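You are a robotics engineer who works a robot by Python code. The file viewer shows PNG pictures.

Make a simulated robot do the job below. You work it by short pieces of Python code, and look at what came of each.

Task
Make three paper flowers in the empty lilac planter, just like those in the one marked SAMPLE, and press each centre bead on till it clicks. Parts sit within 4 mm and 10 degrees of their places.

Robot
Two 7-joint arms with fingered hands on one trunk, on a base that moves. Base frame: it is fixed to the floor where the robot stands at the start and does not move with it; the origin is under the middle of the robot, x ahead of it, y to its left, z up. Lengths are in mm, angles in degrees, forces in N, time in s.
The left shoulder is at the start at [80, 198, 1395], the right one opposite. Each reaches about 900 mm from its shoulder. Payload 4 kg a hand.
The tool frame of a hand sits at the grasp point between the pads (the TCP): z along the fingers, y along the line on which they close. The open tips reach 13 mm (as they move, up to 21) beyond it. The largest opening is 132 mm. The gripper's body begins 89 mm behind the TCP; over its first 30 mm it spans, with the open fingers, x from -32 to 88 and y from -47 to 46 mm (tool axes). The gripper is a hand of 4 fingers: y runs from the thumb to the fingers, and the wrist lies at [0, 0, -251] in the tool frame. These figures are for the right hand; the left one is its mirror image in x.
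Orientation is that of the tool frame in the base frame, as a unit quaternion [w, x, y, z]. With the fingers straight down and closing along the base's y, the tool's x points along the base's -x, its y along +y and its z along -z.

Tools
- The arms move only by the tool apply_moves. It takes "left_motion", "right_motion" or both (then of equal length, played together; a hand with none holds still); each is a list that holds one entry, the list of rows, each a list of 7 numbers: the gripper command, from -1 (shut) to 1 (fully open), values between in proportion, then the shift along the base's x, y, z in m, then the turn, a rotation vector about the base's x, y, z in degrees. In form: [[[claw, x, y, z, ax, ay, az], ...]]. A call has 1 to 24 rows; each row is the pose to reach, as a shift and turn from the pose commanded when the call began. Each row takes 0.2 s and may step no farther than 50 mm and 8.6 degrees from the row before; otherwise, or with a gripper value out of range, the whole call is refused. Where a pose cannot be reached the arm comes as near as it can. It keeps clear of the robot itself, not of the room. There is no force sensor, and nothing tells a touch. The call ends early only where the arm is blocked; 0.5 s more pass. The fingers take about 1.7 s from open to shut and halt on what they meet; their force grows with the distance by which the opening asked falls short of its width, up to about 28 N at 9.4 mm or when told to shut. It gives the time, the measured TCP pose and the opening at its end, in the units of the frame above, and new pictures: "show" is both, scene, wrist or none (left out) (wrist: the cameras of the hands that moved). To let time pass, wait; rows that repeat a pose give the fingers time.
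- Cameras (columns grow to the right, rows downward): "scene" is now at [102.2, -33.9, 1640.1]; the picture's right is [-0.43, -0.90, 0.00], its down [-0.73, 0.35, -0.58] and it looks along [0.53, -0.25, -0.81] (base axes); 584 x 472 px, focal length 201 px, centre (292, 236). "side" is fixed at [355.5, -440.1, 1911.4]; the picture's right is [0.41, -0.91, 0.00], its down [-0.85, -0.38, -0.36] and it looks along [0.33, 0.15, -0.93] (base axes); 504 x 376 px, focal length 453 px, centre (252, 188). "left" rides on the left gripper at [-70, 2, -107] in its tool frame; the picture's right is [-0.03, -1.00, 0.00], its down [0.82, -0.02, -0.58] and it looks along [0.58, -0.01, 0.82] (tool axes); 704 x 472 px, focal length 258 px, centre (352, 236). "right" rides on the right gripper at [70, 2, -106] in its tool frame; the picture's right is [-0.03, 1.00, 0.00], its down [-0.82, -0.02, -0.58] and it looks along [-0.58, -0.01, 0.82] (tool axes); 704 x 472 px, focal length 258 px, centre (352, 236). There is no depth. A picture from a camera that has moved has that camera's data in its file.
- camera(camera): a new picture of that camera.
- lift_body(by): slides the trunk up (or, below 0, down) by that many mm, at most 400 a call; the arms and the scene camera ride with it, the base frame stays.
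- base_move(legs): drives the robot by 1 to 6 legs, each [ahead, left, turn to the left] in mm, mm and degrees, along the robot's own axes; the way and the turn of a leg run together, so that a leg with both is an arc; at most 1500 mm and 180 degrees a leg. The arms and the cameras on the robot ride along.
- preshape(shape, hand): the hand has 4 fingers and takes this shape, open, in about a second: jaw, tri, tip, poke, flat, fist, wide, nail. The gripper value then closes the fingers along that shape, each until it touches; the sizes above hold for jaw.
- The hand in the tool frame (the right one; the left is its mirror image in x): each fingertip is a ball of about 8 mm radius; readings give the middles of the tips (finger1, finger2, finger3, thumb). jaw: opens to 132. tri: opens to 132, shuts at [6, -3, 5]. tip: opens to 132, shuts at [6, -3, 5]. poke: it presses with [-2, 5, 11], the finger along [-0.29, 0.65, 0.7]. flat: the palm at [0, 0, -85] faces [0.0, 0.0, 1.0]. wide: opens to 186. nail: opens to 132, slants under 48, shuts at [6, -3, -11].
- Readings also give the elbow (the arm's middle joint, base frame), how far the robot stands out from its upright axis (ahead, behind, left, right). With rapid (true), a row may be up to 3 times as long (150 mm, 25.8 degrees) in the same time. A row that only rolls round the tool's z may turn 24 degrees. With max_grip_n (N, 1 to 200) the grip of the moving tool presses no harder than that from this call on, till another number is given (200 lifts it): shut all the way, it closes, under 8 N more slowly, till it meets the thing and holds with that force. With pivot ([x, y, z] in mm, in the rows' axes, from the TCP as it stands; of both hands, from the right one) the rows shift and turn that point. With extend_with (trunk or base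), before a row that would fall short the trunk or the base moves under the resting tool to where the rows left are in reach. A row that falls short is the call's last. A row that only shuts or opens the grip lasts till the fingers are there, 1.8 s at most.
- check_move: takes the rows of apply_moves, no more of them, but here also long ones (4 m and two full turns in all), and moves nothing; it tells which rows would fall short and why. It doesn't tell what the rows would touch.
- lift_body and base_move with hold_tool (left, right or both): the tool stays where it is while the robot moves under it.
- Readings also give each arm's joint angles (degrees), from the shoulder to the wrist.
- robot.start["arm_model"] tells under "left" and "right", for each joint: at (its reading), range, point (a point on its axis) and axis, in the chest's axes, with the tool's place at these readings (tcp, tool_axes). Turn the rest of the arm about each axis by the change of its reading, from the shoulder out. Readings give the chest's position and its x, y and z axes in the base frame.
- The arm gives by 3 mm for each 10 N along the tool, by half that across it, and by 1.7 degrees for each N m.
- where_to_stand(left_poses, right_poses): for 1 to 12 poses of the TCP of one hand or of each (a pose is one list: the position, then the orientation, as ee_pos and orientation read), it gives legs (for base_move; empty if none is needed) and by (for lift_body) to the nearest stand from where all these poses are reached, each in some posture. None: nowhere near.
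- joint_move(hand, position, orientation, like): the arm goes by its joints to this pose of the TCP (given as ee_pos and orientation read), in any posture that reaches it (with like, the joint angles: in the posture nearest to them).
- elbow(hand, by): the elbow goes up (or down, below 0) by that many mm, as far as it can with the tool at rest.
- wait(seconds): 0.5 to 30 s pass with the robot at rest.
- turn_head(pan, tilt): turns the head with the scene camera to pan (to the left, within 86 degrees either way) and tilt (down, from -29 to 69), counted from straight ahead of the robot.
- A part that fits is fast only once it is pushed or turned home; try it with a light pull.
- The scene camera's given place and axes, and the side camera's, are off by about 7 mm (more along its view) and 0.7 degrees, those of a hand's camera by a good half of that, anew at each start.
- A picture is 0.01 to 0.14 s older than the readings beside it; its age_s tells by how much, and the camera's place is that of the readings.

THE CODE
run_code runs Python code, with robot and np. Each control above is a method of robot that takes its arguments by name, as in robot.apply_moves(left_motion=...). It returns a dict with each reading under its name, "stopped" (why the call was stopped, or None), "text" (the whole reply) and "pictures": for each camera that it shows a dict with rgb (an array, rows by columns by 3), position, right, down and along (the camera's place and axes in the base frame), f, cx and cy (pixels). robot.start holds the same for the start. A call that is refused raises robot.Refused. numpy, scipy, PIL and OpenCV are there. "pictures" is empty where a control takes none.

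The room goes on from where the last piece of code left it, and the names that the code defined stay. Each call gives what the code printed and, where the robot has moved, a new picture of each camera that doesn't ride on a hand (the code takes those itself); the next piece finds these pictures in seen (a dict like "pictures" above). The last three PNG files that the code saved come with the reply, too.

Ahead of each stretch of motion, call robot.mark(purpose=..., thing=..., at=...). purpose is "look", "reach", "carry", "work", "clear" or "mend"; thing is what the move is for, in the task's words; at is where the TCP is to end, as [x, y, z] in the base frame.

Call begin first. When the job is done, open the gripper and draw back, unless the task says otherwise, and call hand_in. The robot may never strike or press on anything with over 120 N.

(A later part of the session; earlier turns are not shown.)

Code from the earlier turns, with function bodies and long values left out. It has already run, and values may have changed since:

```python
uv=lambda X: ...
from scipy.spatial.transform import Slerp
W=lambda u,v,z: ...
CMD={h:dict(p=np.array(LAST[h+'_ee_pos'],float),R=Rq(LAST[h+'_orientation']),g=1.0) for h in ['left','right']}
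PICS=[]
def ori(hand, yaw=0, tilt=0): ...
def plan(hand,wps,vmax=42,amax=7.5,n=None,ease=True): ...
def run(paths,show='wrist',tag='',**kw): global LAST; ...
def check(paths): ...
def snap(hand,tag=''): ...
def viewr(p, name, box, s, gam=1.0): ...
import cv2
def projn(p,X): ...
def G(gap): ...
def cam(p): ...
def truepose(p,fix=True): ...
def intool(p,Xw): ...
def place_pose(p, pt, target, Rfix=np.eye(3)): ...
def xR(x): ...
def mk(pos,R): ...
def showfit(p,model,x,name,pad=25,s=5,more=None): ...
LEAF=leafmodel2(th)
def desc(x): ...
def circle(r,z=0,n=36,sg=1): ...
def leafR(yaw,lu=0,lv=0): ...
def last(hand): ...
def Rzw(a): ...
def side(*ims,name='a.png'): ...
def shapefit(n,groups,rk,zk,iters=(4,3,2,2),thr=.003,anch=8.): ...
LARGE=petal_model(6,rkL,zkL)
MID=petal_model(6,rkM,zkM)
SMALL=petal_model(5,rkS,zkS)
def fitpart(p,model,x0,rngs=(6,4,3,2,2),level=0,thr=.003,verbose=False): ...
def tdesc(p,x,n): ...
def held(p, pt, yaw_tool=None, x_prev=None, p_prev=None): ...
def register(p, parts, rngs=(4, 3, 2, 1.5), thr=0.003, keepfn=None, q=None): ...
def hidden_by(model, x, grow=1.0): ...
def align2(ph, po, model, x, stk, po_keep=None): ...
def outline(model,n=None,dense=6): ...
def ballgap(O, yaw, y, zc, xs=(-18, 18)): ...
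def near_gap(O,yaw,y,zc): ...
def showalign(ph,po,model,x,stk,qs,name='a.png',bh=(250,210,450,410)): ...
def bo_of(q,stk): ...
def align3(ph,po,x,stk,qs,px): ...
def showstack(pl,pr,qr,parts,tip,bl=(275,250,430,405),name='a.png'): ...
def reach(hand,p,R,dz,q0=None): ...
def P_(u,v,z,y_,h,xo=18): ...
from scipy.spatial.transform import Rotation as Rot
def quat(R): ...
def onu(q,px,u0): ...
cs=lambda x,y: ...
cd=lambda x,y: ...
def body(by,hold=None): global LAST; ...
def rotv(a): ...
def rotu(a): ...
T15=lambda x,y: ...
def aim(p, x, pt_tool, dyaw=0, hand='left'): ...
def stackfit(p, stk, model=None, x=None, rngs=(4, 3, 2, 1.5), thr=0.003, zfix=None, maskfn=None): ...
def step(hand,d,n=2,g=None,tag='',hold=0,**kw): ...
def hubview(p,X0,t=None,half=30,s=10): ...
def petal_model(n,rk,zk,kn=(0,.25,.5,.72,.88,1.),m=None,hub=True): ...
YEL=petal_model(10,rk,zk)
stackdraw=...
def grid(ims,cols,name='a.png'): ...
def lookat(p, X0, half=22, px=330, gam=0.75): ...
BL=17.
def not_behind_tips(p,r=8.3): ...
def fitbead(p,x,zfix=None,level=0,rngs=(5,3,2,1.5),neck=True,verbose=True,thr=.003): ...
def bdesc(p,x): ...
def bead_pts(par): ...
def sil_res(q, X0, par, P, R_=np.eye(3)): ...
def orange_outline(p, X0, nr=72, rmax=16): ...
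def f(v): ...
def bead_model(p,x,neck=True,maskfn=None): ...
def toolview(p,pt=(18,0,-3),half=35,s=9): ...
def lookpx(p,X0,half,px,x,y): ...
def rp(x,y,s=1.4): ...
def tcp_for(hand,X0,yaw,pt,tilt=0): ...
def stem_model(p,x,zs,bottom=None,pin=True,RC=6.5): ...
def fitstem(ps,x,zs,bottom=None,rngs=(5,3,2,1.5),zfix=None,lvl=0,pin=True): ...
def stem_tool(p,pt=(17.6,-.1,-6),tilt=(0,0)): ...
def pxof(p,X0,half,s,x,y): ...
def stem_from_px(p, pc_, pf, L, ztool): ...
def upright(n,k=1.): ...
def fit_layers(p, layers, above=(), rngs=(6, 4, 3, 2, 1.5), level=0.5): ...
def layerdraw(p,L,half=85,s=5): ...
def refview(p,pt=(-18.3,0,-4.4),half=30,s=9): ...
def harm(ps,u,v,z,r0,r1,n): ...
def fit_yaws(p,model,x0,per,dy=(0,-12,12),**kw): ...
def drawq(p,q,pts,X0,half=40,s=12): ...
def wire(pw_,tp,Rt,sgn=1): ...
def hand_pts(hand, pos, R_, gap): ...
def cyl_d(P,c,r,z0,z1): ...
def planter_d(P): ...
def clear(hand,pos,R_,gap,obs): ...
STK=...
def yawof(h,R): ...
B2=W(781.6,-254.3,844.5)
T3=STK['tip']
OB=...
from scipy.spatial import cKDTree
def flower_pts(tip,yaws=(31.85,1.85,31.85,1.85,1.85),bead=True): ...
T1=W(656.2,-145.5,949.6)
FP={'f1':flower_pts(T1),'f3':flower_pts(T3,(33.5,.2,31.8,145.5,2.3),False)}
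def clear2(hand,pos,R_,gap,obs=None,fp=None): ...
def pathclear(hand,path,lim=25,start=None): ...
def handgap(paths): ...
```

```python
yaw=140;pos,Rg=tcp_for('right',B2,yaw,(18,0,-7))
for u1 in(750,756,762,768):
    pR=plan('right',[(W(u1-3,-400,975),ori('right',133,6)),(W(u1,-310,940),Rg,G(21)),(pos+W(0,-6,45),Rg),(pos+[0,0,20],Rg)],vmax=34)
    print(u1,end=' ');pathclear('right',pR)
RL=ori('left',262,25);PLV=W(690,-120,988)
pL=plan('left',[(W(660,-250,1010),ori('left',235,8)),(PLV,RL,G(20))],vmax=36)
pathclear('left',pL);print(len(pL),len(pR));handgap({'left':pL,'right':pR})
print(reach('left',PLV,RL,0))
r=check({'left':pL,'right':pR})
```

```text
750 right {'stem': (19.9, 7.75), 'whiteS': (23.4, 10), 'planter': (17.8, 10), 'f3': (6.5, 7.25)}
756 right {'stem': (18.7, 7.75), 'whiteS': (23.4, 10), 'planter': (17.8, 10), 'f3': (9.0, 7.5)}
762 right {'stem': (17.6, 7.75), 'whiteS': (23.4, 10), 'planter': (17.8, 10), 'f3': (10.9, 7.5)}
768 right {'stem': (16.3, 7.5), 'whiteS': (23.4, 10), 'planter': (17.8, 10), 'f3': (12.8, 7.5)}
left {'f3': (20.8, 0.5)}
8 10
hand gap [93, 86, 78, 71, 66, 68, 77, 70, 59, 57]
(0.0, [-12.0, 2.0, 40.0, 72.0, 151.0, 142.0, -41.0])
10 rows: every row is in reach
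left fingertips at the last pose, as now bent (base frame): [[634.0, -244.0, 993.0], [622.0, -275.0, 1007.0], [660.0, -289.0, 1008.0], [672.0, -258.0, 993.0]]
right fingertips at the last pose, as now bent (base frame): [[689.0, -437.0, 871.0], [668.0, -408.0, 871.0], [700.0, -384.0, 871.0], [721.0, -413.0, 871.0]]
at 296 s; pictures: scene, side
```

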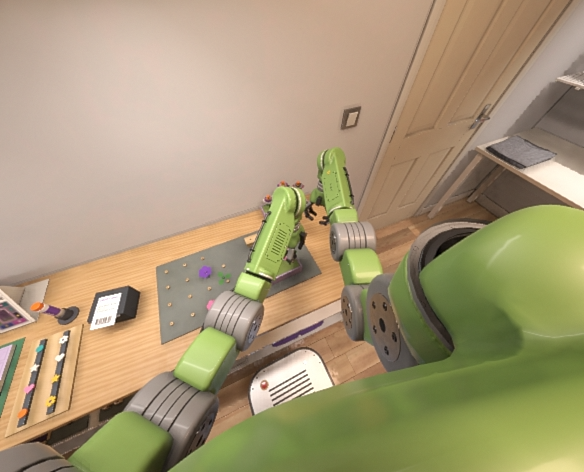

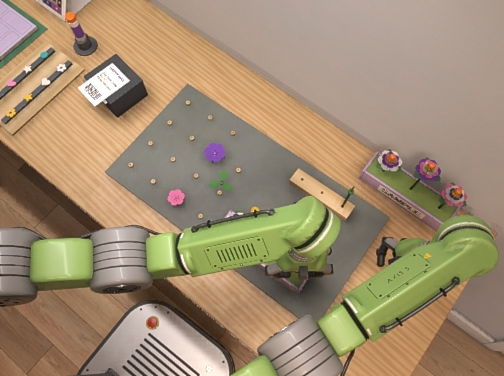

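```python
pR=plan('right',[(W(765,-390,980),ori('right',133,6)),(W(772,-285,945),Rg,G(21)),(pos+W(2,-2,50),Rg),(pos+[0,0,20],Rg)],vmax=34)
pathclear('right',pR);handgap({'left':pL,'right':pR})
robot.mark(purpose='reach',thing='centre bead for the medium flower',at=pos.tolist())
r=run({'left':pL,'right':pR},tag='b2 hover')
pr=last('right');pl=last('left')
xb,m=fitbead(pr,mk(B2,np.eye(3)),zfix=844.5,level=3,neck=False);print(desc(xb),bdesc(pr,xb))
side(showfit(pr,m,xb,None,40,5),viewr(pr,None,(0,0,704,472),1.2,.7),lookat(pl,T3,35,500))
```

```text
right {'stem': (22.3, 7.75), 'whiteS': (23.4, 10), 'planter': (17.8, 10), 'f3': (14.0, 8)}
hand gap [91, 84, 75, 68, 61, 59, 68, 64, 57, 57]
left t 299.0 uvz [ 690.4 -117.4  991. ] err [0.4 2.6 3. ] rot [0.27, -0.21, -0.43] gap 19.6 q [-12.3, 1.4, 41.2, 71.8, 150.5, 142.7, -42.4] chest 1394.3
right t 299.0 uvz [ 768.3 -245.6  861. ] err [ 0.5 -2.8  3.5] rot [0.05, 0.1, 0.28] gap 22.1 q [-8.0, 13.6, 34.3, 43.0, 144.3, 110.7, -77.7] chest 1394.3
fit n [70] med 0.25 hub [ 781.2 -252.3  844.5] lean u,v [-0.0, 0.0] yaw 13.0
hub [ 781.2 -252.3  844.5] lean u,v [-0.0, 0.0] yaw 13.0 top in tool [15.11, -1.65, 17.4] tilt x,y [-0.3, 0.1] neck end [ 781.2 -252.3  827.5]
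at 299 s; pictures: scene, side, a.png
```

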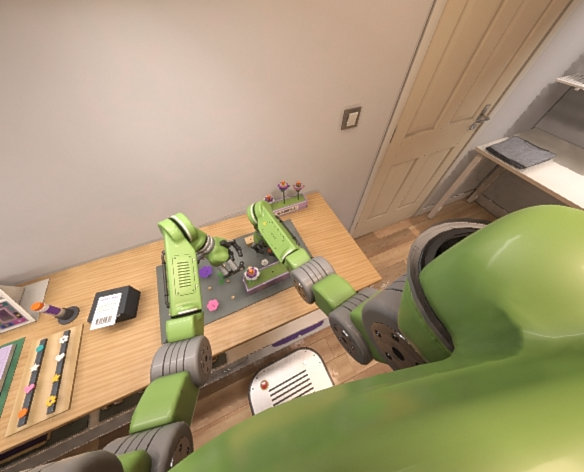

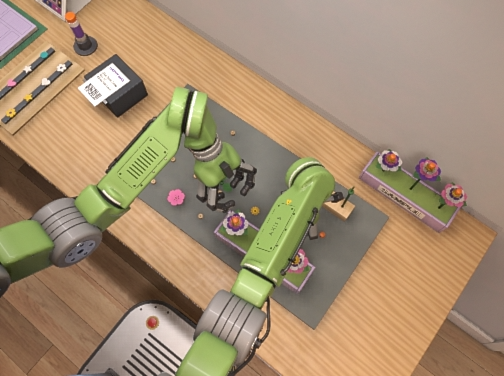

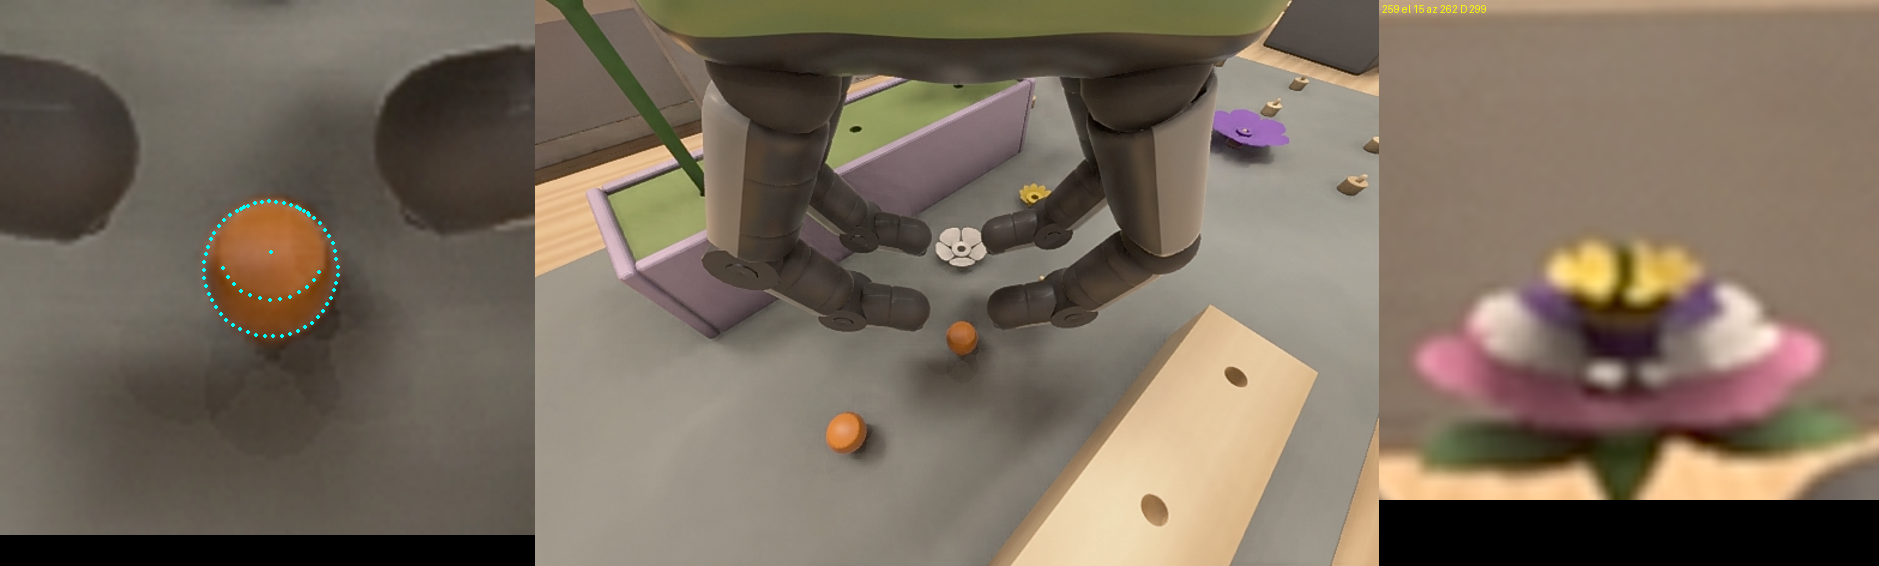

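```python
pos,Rg=aim(pr,xb,(18,0,-6.0),0,'right');print(uv(pos),uv(pos-CMD['right']['p']))
r=run({'right':plan('right',[(pos+[0,0,12],Rg),(pos,Rg)],n=3,ease=False)},tag='b2 down')
pr=last('right')
xb,m=fitbead(pr,xb,zfix=844.5,level=3,neck=False);print(desc(xb),bdesc(pr,xb))
xbf,m=fitbead(pr,xb,level=3,neck=False);print(bdesc(pr,xbf))
for i in(145,146):
    x_,_=fitbead(PICS[i],mk(truepose(PICS[i])[0]+truepose(PICS[i])[1]@[18,0,-7],np.eye(3)),level=3,neck=False);print(i,bdesc(PICS[i],x_),PICS[i]['tips'].tolist())
grid([toolview(pr,(18,0,-5),55,4)]+[toolview(PICS[i],(18,0,-5),55,4) for i in(145,146,147,148)],3)
```

```text
[ 766.6 -239.6  834.1] [ -1.3   3.2 -23.4]
right t 300.1 uvz [ 767.2 -240.2  836.7] err [ 0.6 -0.6  2.6] rot [0.1, 0.21, 0.28] gap 22.1 q [-8.5, 16.0, 29.7, 41.2, 147.0, 105.3, -74.5] chest 1394.3
fit n [74] med 0.3 hub [ 782.2 -252.7  844.6] lean u,v [-0.0, 0.1] yaw 13.0
hub [ 782.2 -252.7  844.6] lean u,v [-0.0, 0.1] yaw 13.0 top in tool [18.76, 1.91, -8.2] tilt x,y [-0.4, 0.1] neck end [ 782.2 -252.7  827.6]
fit n [74] med 0.24 hub [ 782.5 -252.9  845.4] lean u,v [-0.1, 0.1] yaw 13.0
top in tool [19.17, 1.91, -9.01] tilt x,y [-0.4, 0.1] neck end [ 782.5 -253.   828.4]
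fit n [66] med 0.16 hub [ 781.3 -195.   847.1] lean u,v [0.0, -0.0] yaw 13.0
145 top in tool [17.41, -0.13, -8.41] tilt x,y [-0.0, 0.1] neck end [ 781.3 -195.   830.1] [[18.0, 13.6, -10.9], [-17.5, 15.0, -10.9], [-18.6, -14.0, -10.9], [18.0, -15.2, -10.1]]
fit n [48] med 0.18 hub [ 782.4 -193.7  845.6] lean u,v [0.0, -0.0] yaw 13.0
146 top in tool [18.1, 0.08, -7.82] tilt x,y [-0.0, 0.1] neck end [ 782.4 -193.7  828.6] [[18.0, 12.2, -9.6], [-18.3, 7.4, -10.4], [-18.0, -6.9, -10.9], [17.8, -12.2, -9.7]]
at 300 s; pictures: scene, side, a.png
```

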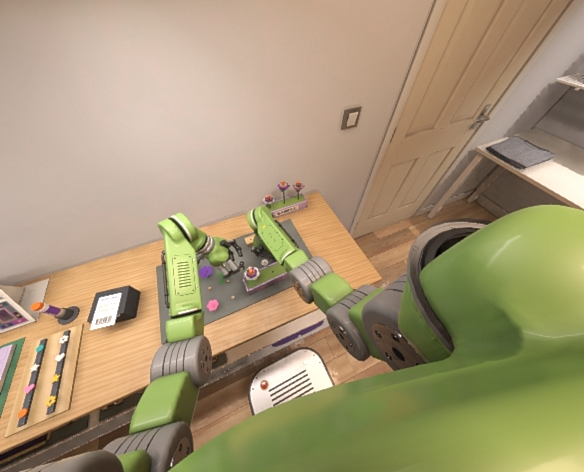

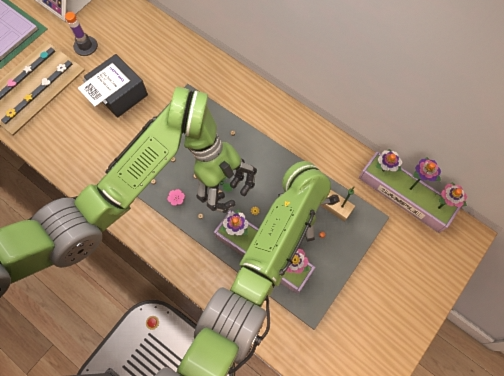

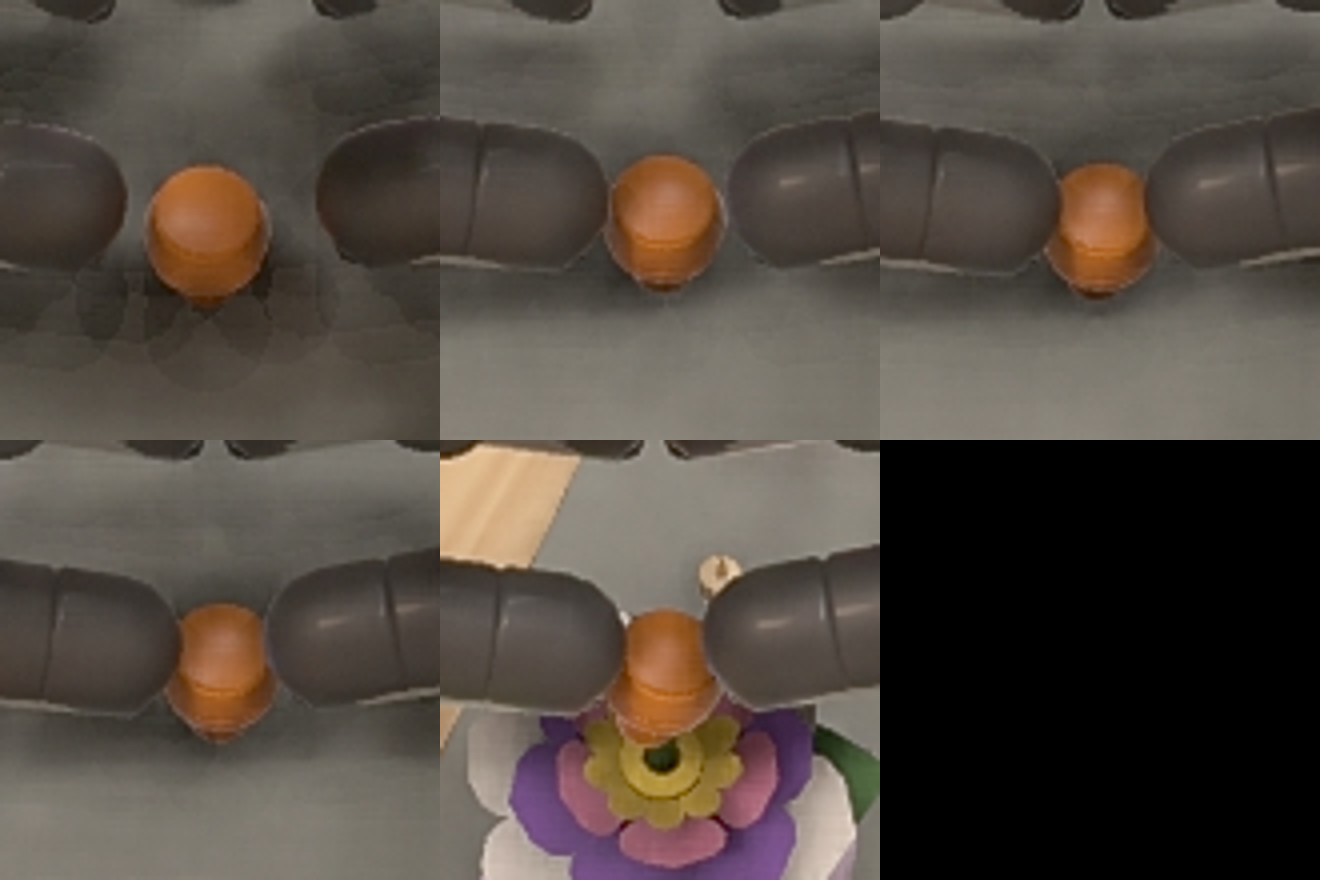

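```python
pos,Rg=aim(pr,xbf,(18.2,0.3,-8.7),0,'right');print(uv(pos-CMD['right']['p']))
r=run({'right':[(pos,Rg,G(18)),(pos,Rg,G(15))]},tag='b2 near')
pr=last('right')
xbf,m=fitbead(pr,xbf,level=3,neck=False);print(bdesc(pr,xbf),pr['tips'].tolist())
grid([toolview(pr,(18,0,-5),55,4)]+[toolview(PICS[i],(18,0,-5),55,4) for i in(145,146)],3)
```

```text
[-0.3 -1.9  0.3]
right t 301.2 uvz [ 767.5 -241.6  835.9] err [ 1.3 -0.2  1.5] rot [0.05, 0.1, 0.28] gap 13.5 q [-8.4, 15.6, 30.0, 41.5, 146.9, 105.4, -74.7] chest 1394.3
fit n [71] med 0.14 hub [ 782.5 -253.3  845.7] lean u,v [-0.1, 0.1] yaw 13.0
top in tool [19.86, -0.17, -9.41] tilt x,y [-0.4, -0.1] neck end [ 782.6 -253.3  828.7] [[17.8, 14.4, -10.9], [-17.9, 15.0, -10.2], [-17.7, -15.6, -11.0], [17.1, -15.1, -11.6]]
at 301 s; pictures: scene, side, a.png
```

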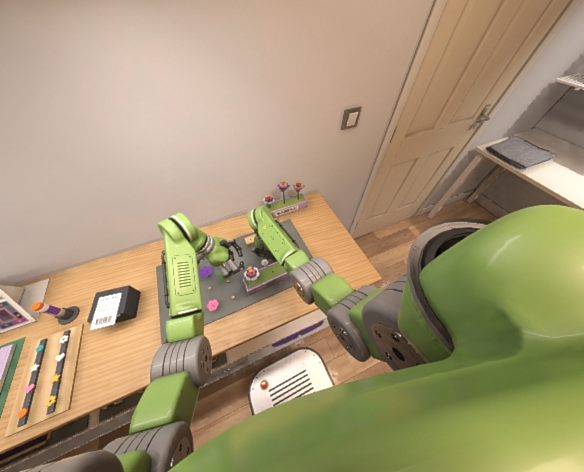

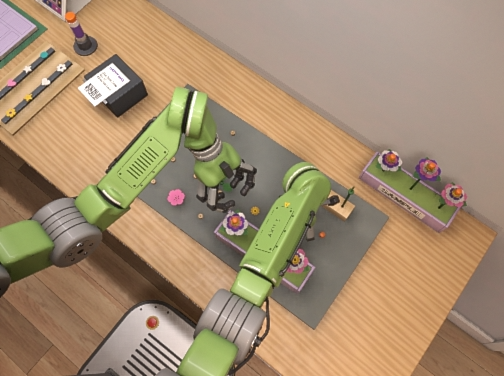

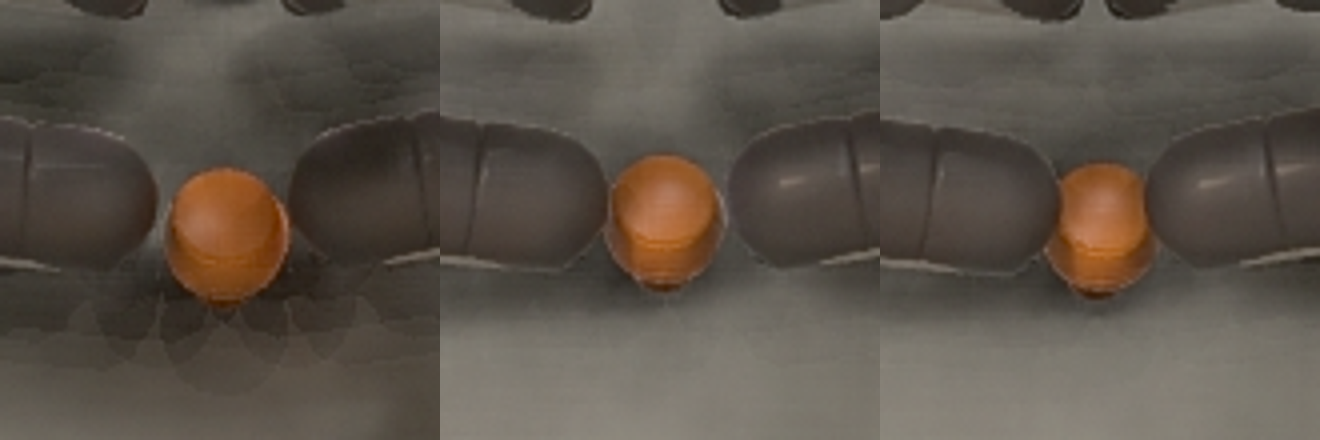

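```python
pos,Rg=aim(pr,xbf,(18.2,0.0,-8.6),0,'right');print(uv(pos-CMD['right']['p']))
r=run({'right':[(pos,Rg,G(15))]},tag='b2 near2')
pr=last('right')
xbf,m=fitbead(pr,xbf,level=3,neck=False);print(bdesc(pr,xbf),pr['tips'].tolist())
e=intool(pr,xbf[:3])
if abs(e[0]-18)<1.1 and abs(e[1])<1.2 and abs(e[2]+8.6)<1.5:
    r=run({'right':[(pos,Rg,-1)]*3},tag='b2 close',max_grip_n=1.5);pr=last('right')
    xbf,m=fitbead(pr,xbf,level=3,neck=False);print(bdesc(pr,xbf),pr['tips'].tolist())
grid([toolview(pr,(18,0,-5),55,4)]+[toolview(PICS[i],(18,0,-5),55,4) for i in(145,146)],3)
```

```text
[ 1.4 -0.9  0.8]
right t 301.7 uvz [ 767.9 -242.4  836.7] err [ 0.2 -0.   1.5] rot [0.15, 0.05, 0.28] gap 14.4 q [-8.3, 15.7, 30.1, 41.5, 146.8, 105.6, -74.9] chest 1394.3
fit n [78] med 0.3 hub [ 781.8 -254.3  846.8] lean u,v [-0.1, 0.2] yaw 13.0
top in tool [18.22, -0.28, -7.52] tilt x,y [-0.4, -0.1] neck end [ 781.8 -254.3  829.8] [[18.2, 15.5, -9.4], [-17.9, 15.0, -10.2], [-17.7, -15.6, -11.0], [18.5, -15.2, -11.0]]
right t 302.9 uvz [ 767.8 -242.5  836.6] err [ 0.2 -0.1  1.4] rot [0.05, 0.1, 0.28] gap 4.7 q [-8.3, 15.7, 30.1, 41.5, 146.8, 105.6, -74.9] chest 1394.3
fit n [45] med 0.2 hub [ 782.1 -254.9  848.5] lean u,v [-0.2, 0.2] yaw 13.0
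top in tool [18.96, -0.05, -9.28] tilt x,y [-0.5, -0.0] neck end [ 782.2 -255.   831.5] [[18.8, 11.4, -9.5], [-18.3, 7.7, -10.8], [-18.2, -6.8, -11.0], [19.0, -13.2, -10.2]]
at 303 s; pictures: scene, side, a.png
```

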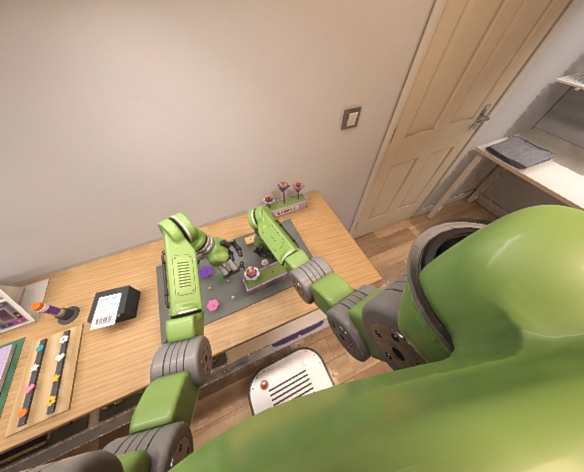

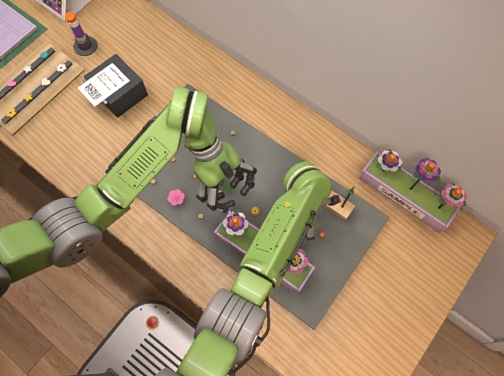

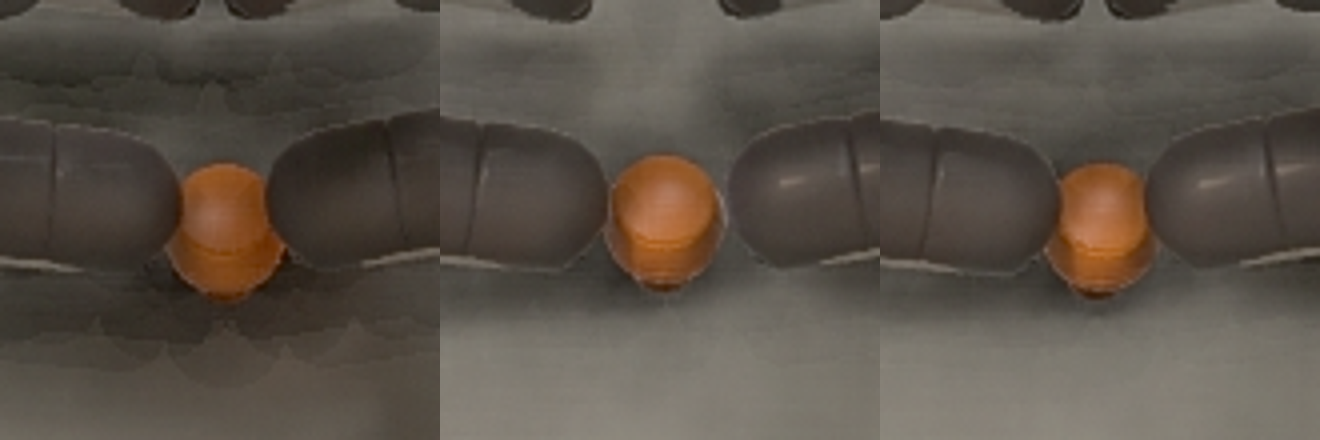

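```python
c=CMD['right'];p0=pr;x0=xbf
robot.mark(purpose='carry',thing='centre bead for the medium flower',at=(T3+[0,0,10]).tolist())
r=run({'right':[(c['p']+[0,0,z],c['R'],-1) for z in(4,11,20)]},tag='b2 lift')
pr=last('right');xb1,m=fitbead(pr,held(pr,None,x_prev=x0,p_prev=p0),level=.3);print(bdesc(pr,xb1),pr['tips'].tolist())
pos,Rg=place_pose(pr,xb1[:3]-BL*xR(xb1)[:,2],T3+[0,0,10]);c=CMD['right']
path=plan('right',[(c['p']+W(3,3,70),Rg),(c['p']+W(-8,0,135),Rg),(pos+W(55,20,14),Rg),(pos+W(10,4,7),Rg),(pos,Rg)],vmax=36)
pathclear('right',path);handgap({'right':path});print([uv(a[0]).tolist() for a in path])
grid([toolview(pr,(18,0,-5),55,4)]+[toolview(PICS[i],(18,0,-5),55,4) for i in(147,148)],3)
```

```text
right t 304.0 uvz [ 768.5 -243.1  858. ] err [ 0.8 -0.7  2.8] rot [0.15, 0.05, 0.28] gap 4.5 q [-8.2, 13.7, 33.8, 43.1, 144.6, 110.2, -77.2] chest 1394.3
fit n [53] med 0.23 hub [ 781.4 -254.4  867.6] lean u,v [-0.6, -2.3] yaw 12.9
top in tool [18.34, 0.21, -7.98] tilt x,y [0.8, 2.1] neck end [ 781.6 -253.7  850.6] [[18.8, 11.4, -9.5], [-18.3, 7.7, -10.8], [-18.2, -6.8, -11.0], [19.0, -13.2, -10.2]]
right {'planter': (24.8, 0.25), 'f3': (15.3, 9)}
hand gap [55, 55, 54, 51, 50, 65, 82, 94, 97]
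[[769.6462968326371, -240.9116490466657, 874.9688181739822], [770.6468205397628, -239.54788299653765, 907.7145610875255], [769.9376109840276, -239.55044686343734, 941.7472454793074], [764.3417388744031, -241.06467702825768, 977.8667770297759], [752.178831154433, -245.67485607450928, 996.2821051024891], [721.0767416605923, -261.6446809882886, 1006.2803584154317], [689.0031151530465, -275.21236410568025, 1007.5915955772724], [658.3116099219224, -285.8882780094205, 1001.7188625669523], [646.6920648687629, -290.4984423699634, 994.2296946621348]]
at 304 s; pictures: scene, side, a.png
```

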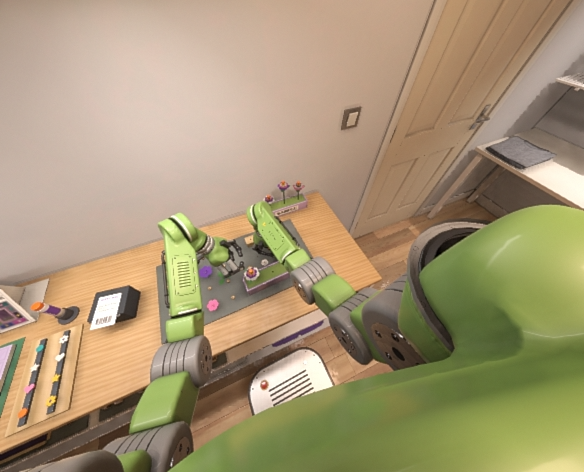

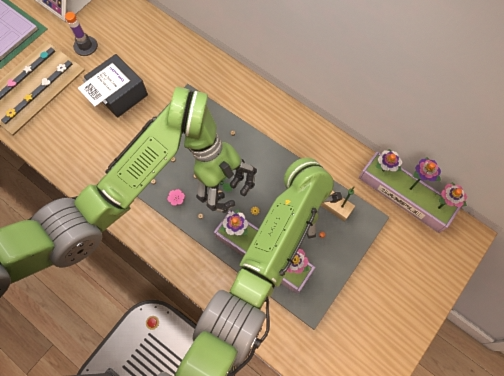

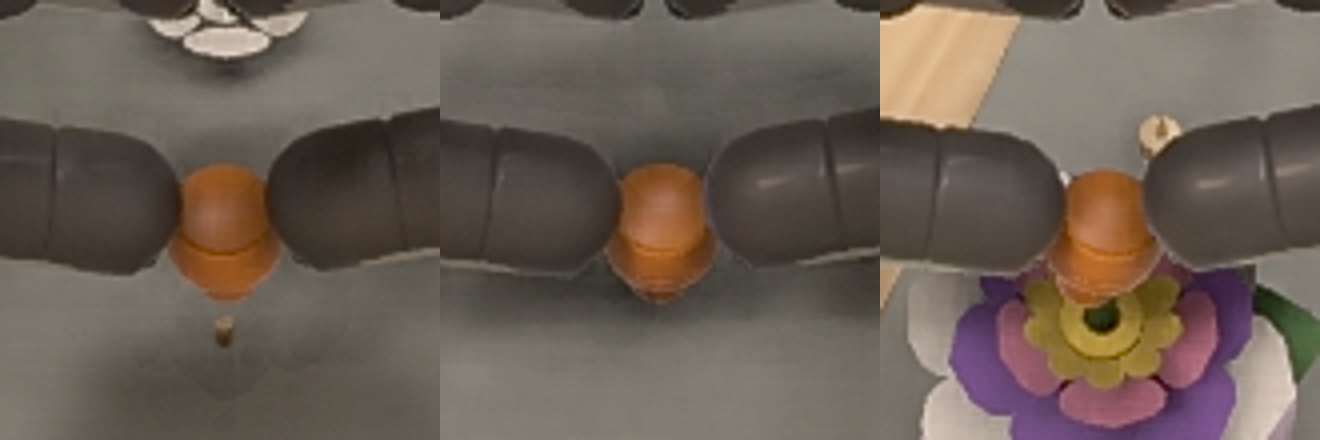

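```python
p0=pr;x0=xb1
r=run({'right':path},tag='b2 over')
pr=last('right');pl=snap('left','b2 over')
xb2,m=fitbead(pr,held(pr,None,x_prev=x0,p_prev=p0),level=.1);print(bdesc(pr,xb2),desc(xb2),pr['tips'].tolist())
bm=(np.vstack([circle(7.5,-5,24)[0],circle(3.6,-17,12)[0]]),None)
def beadmask(p,x):
    hull=cv2.convexHull(projn(cam(p),np.vstack([circle(8,-5,24)[0],circle(6,0,24)[0],circle(4.2,-17,12)[0]])@xR(x).T+x[:3]).astype(np.float32))
    return lambda P:np.array([cv2.pointPolygonTest(hull,(float(a),float(b_)),True)<-1 for a,b_ in P])
t=stackfit(pr,STK,maskfn=beadmask(pr,xb2));print('tip-neck',uv(t-(xb2[:3]-BL*xR(xb2)[:,2])))
side(stackdraw(pr,STK,t,(m,xb2),65,6),lookat(pl,T3+[0,0,6],25,780))
```

```text
right t 306.3 uvz [ 646.9 -292.1  998.6] err [ 0.2 -1.6  4.4] rot [0.26, 0.0, 0.18] gap 4.3 q [-3.5, -28.7, 79.0, 62.0, 121.0, 146.9, -105.4] chest 1394.8
fit n [53] med 0.26 hub [ 661.5 -303.8 1004.8] lean u,v [-3.0, -2.4] yaw 13.0
top in tool [18.38, 0.15, -7.64] tilt x,y [-0.9, 3.7] neck end [ 662.4 -303.1  987.9] hub [ 661.5 -303.8 1004.8] lean u,v [-3.0, -2.4] yaw 13.0 [[18.8, 11.4, -9.5], [-18.3, 7.7, -10.8], [-18.2, -6.8, -11.0], [19.1, -12.0, -10.8]]
  stack right tip [660.59, -302.41, 979.19] inl 314 / 443 
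tip-neck [-1.8  0.7 -8.7]
at 306 s; pictures: scene, side, a.png
```

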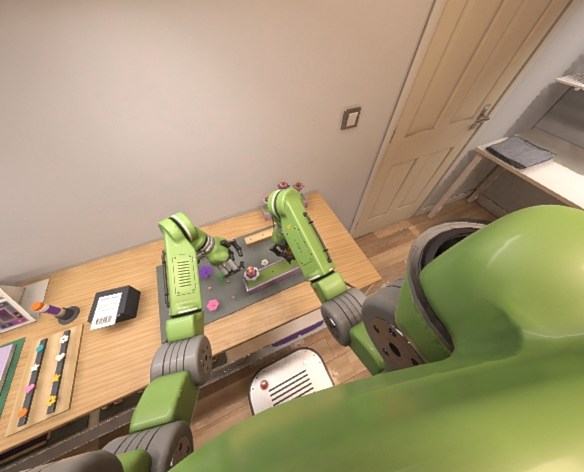

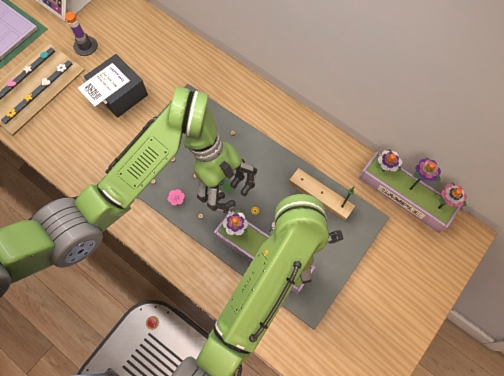

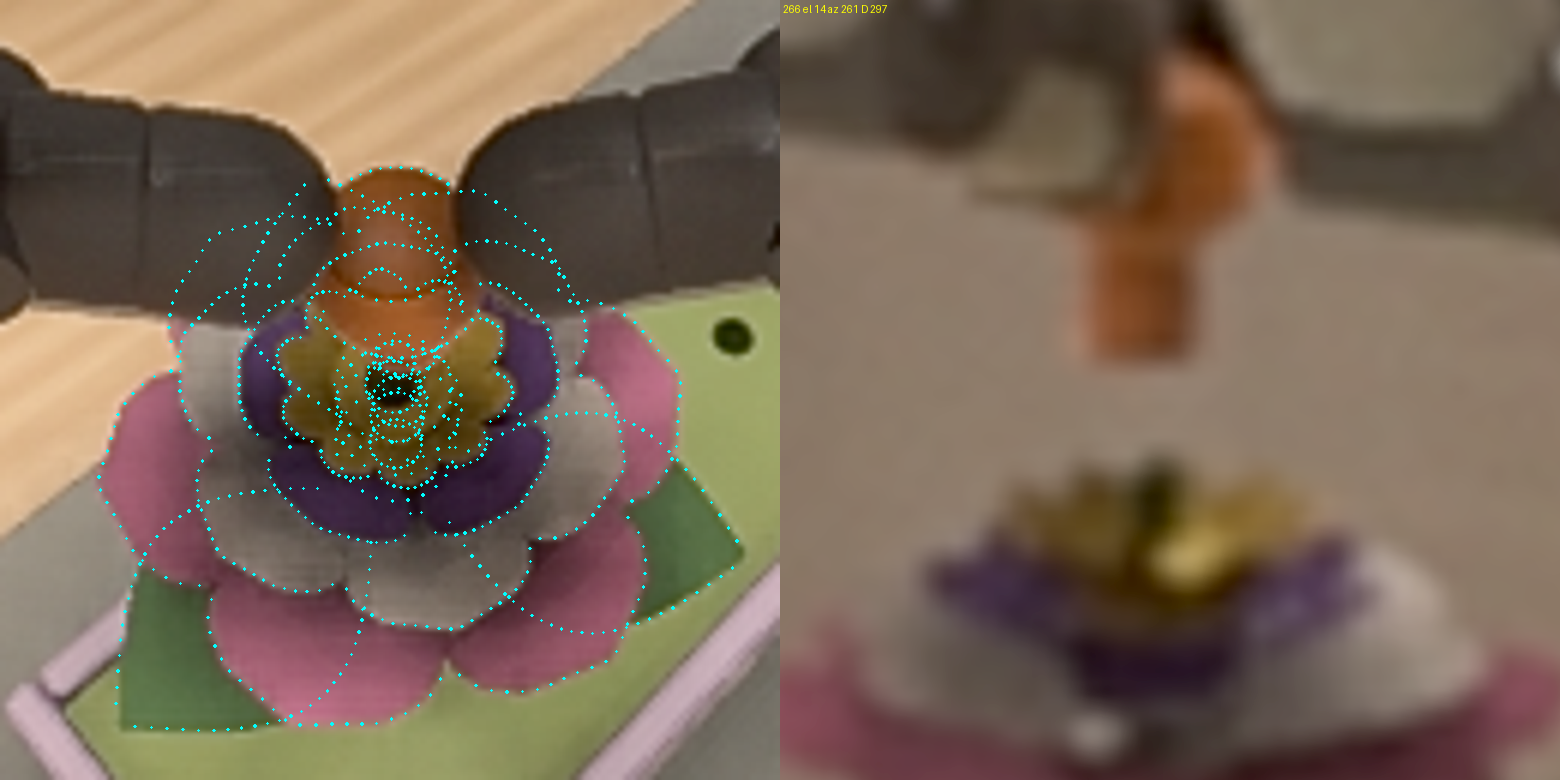

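```python
p0=pr;x0=xb2;nb=xR(xb2)[:,2];nw=leafR(0,0.3,1.8)[:,2]
ax=np.cross(nb,nw);Rfix=Rot.from_rotvec(ax/np.linalg.norm(ax)*np.arccos(nb@nw)).as_matrix()
neck=xb2[:3]-BL*nb
pos,Rg=place_pose(pr,neck,neck+W(-1.4,.5,-5.0),Rfix)
r=run({'right':plan('right',[(pos,Rg)],n=2,ease=False)},tag='b2 upright')
pr=last('right');pl=snap('left','b2 upright')
xb3,m=fitbead(pr,held(pr,None,x_prev=x0,p_prev=p0),level=.1);print(bdesc(pr,xb3),desc(xb3),pr['tips'].tolist())
t=stackfit(pr,STK,maskfn=beadmask(pr,xb3));print('tip-neck',uv(t-(xb3[:3]-BL*xR(xb3)[:,2])))
side(hubview(pr,t+[0,0,3],t,40,9),lookat(pl,T3+[0,0,6],25,780))
```

```text
right t 307.7 uvz [ 647.  -290.3  990.5] err [ 1.1 -1.   1.3] rot [0.45, 0.09, 0.29] gap 4.3 q [-6.2, -25.8, 80.6, 54.7, 115.2, 149.2, -106.1] chest 1394.8
fit n [53] med 0.19 hub [ 662.5 -302.9 1001.2] lean u,v [0.4, 0.3] yaw 13.0
top in tool [19.32, 0.1, -9.24] tilt x,y [-0.2, 4.5] neck end [ 662.4 -303.   984.2] hub [ 662.5 -302.9 1001.2] lean u,v [0.4, 0.3] yaw 13.0 [[18.8, 11.4, -9.5], [-18.3, 7.7, -10.8], [-18.2, -6.8, -11.0], [19.1, -12.0, -10.8]]
  stack right tip [660.02, -302.39, 979.77] inl 298 / 433 
tip-neck [-2.4  0.6 -4.4]
at 308 s; pictures: scene, side, a.png
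```

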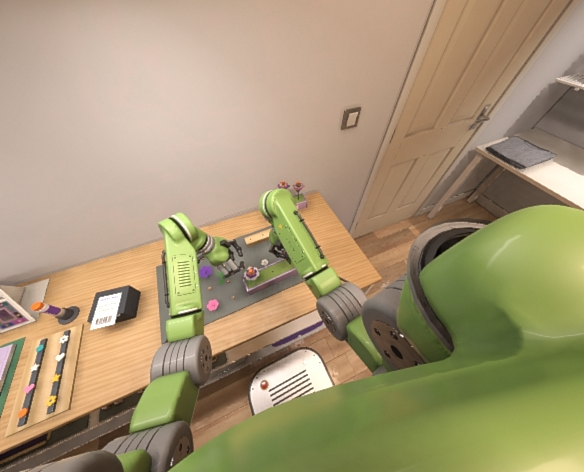

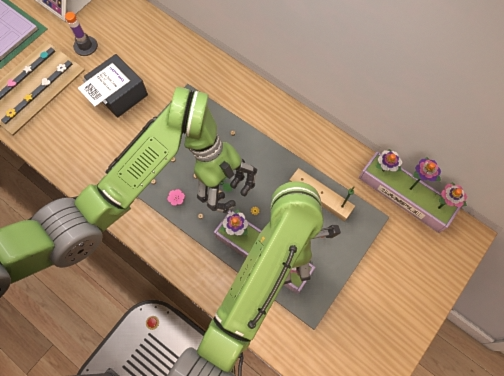

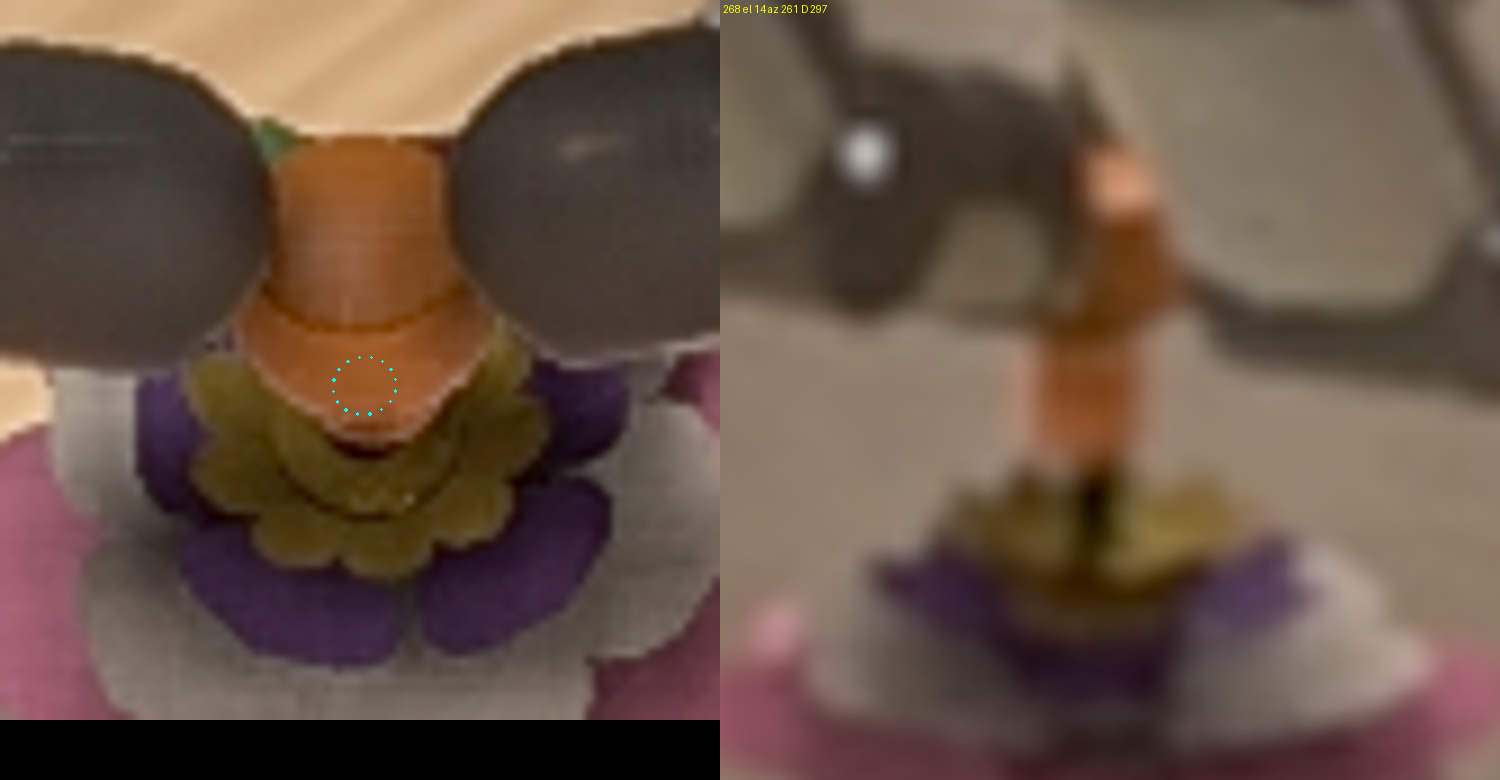

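```python
p0=pr;x0=xb3;c=CMD['right']
r=run({'right':[(c['p']+W(-1.0,-.5,0),c['R'],-1),(c['p']+W(-1.0,-.5,-3.0),c['R'],-1)]},tag='b2 enter')
pr=last('right');pl=snap('left','b2 enter')
xb4,m=fitbead(pr,held(pr,None,x_prev=x0,p_prev=p0),level=.1);print(bdesc(pr,xb4),desc(xb4),pr['tips'].tolist())
t=stackfit(pr,STK,maskfn=beadmask(pr,xb4));print('tip-neck',uv(t-(xb4[:3]-BL*xR(xb4)[:,2])))
side(hubview(pr,t+[0,0,3],t,40,9),lookat(pl,T3+[0,0,6],25,780))
```

```text
right t 308.5 uvz [ 645.7 -291.6  987.9] err [ 0.9 -1.8  1.7] rot [0.6, 0.14, 0.29] gap 4.3 q [-6.1, -25.9, 80.0, 55.2, 115.6, 148.7, -105.7] chest 1394.8
fit n [52] med 0.17 hub [ 660.9 -301.4  998.5] lean u,v [0.4, 0.4] yaw 13.0
top in tool [19.33, 0.12, -9.22] tilt x,y [-0.1, 4.5] neck end [ 660.8 -301.5  981.5] hub [ 660.9 -301.4  998.5] lean u,v [0.4, 0.4] yaw 13.0 [[18.8, 11.4, -9.5], [-18.3, 7.7, -10.8], [-18.2, -6.8, -11.0], [19.1, -12.0, -10.8]]
  stack right tip [659.04, -300.93, 980.29] inl 270 / 439 
tip-neck [-1.7  0.6 -1.2]
at 308 s; pictures: scene, side, a.png
```

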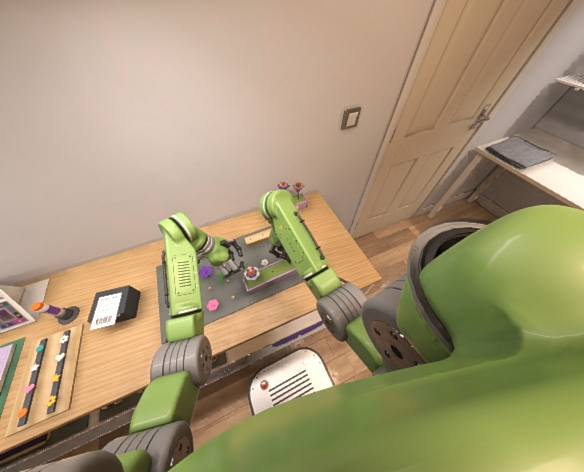

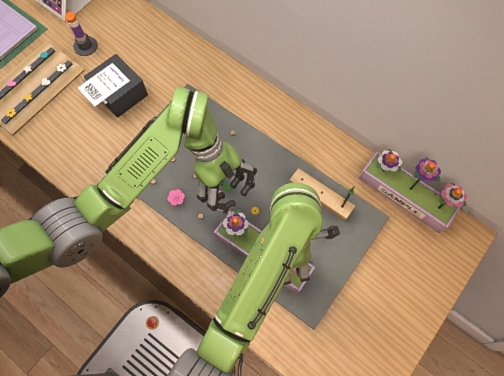

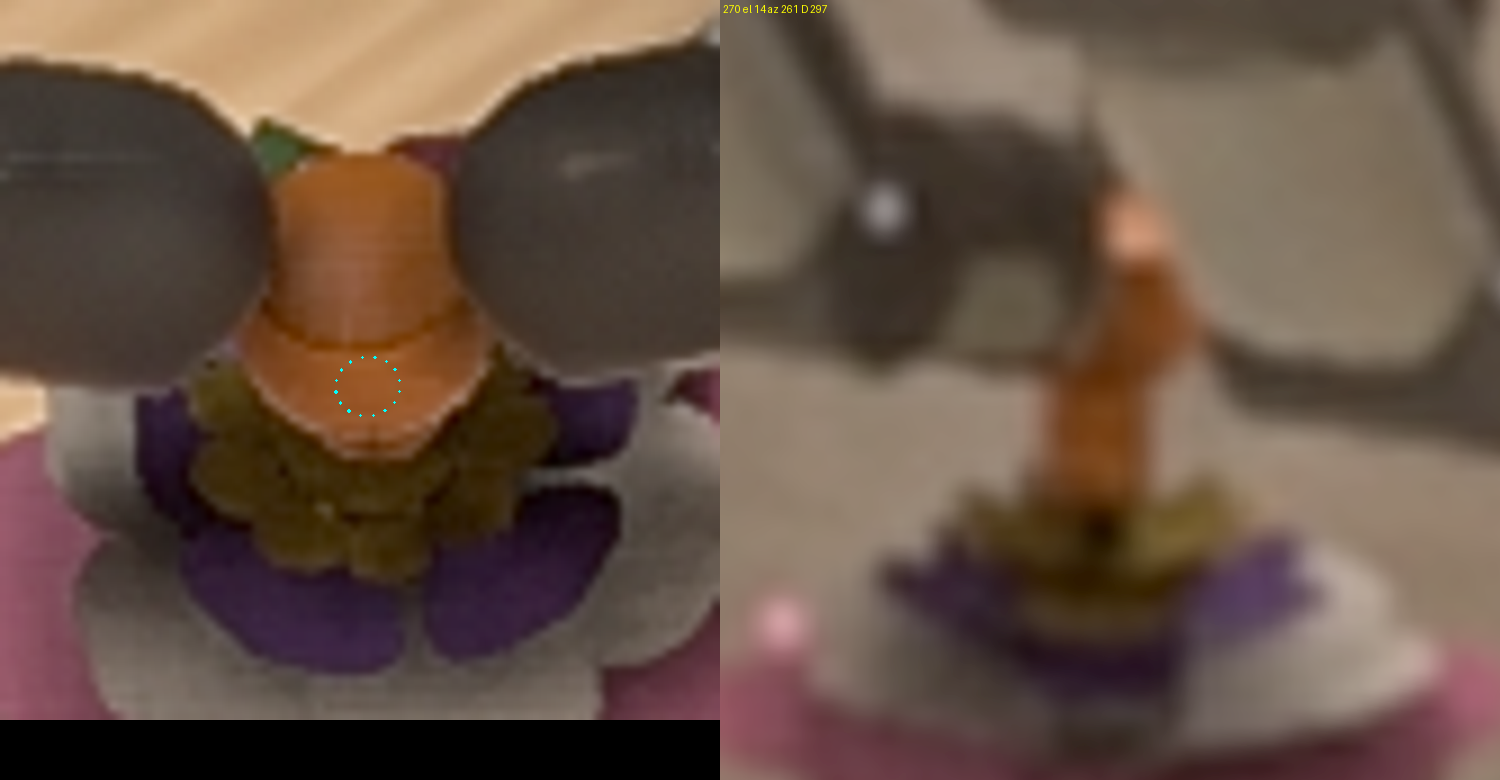

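```python
p0=pr;x0=xb4;c=CMD['right']
r=run({'right':[(c['p']+W(-.3,-.1,-2),c['R'],-1),(c['p']+W(-.4,-.2,-4.5),c['R'],-1)]},tag='b2 push')
pr=last('right');pl=snap('left','b2 push')
xb5,m=fitbead(pr,held(pr,None,x_prev=x0,p_prev=p0),level=.1);print(bdesc(pr,xb5),desc(xb5),pr['tips'].tolist())
t=stackfit(pr,STK,maskfn=beadmask(pr,xb5));print('tip-neck',uv(t-(xb5[:3]-BL*xR(xb5)[:,2])))
side(hubview(pr,t+[0,0,3],t,40,9),lookat(pl,T3+[0,0,6],25,780))
```

```text
right t 309.3 uvz [ 644.  -290.5  985.1] err [-0.4 -0.5  3.4] rot [0.45, 0.09, 0.29] gap 4.3 q [-6.1, -26.0, 79.0, 56.0, 116.2, 147.9, -105.1] chest 1394.9
fit n [51] med 0.14 hub [ 661.9 -303.3  998.4] lean u,v [-0.8, 1.0] yaw 13.1
top in tool [20.56, 0.42, -12.96] tilt x,y [-1.3, 4.9] neck end [ 662.1 -303.6  981.4] hub [ 661.9 -303.3  998.4] lean u,v [-0.8, 1.0] yaw 13.1 [[18.8, 11.4, -9.5], [-18.3, 7.7, -10.8], [-18.2, -6.8, -11.0], [19.1, -12.0, -10.8]]
  stack right tip [659.94, -302.06, 979.92] inl 251 / 430 
tip-neck [-2.2  1.5 -1.4]
at 309 s; pictures: scene, side, a.png
```

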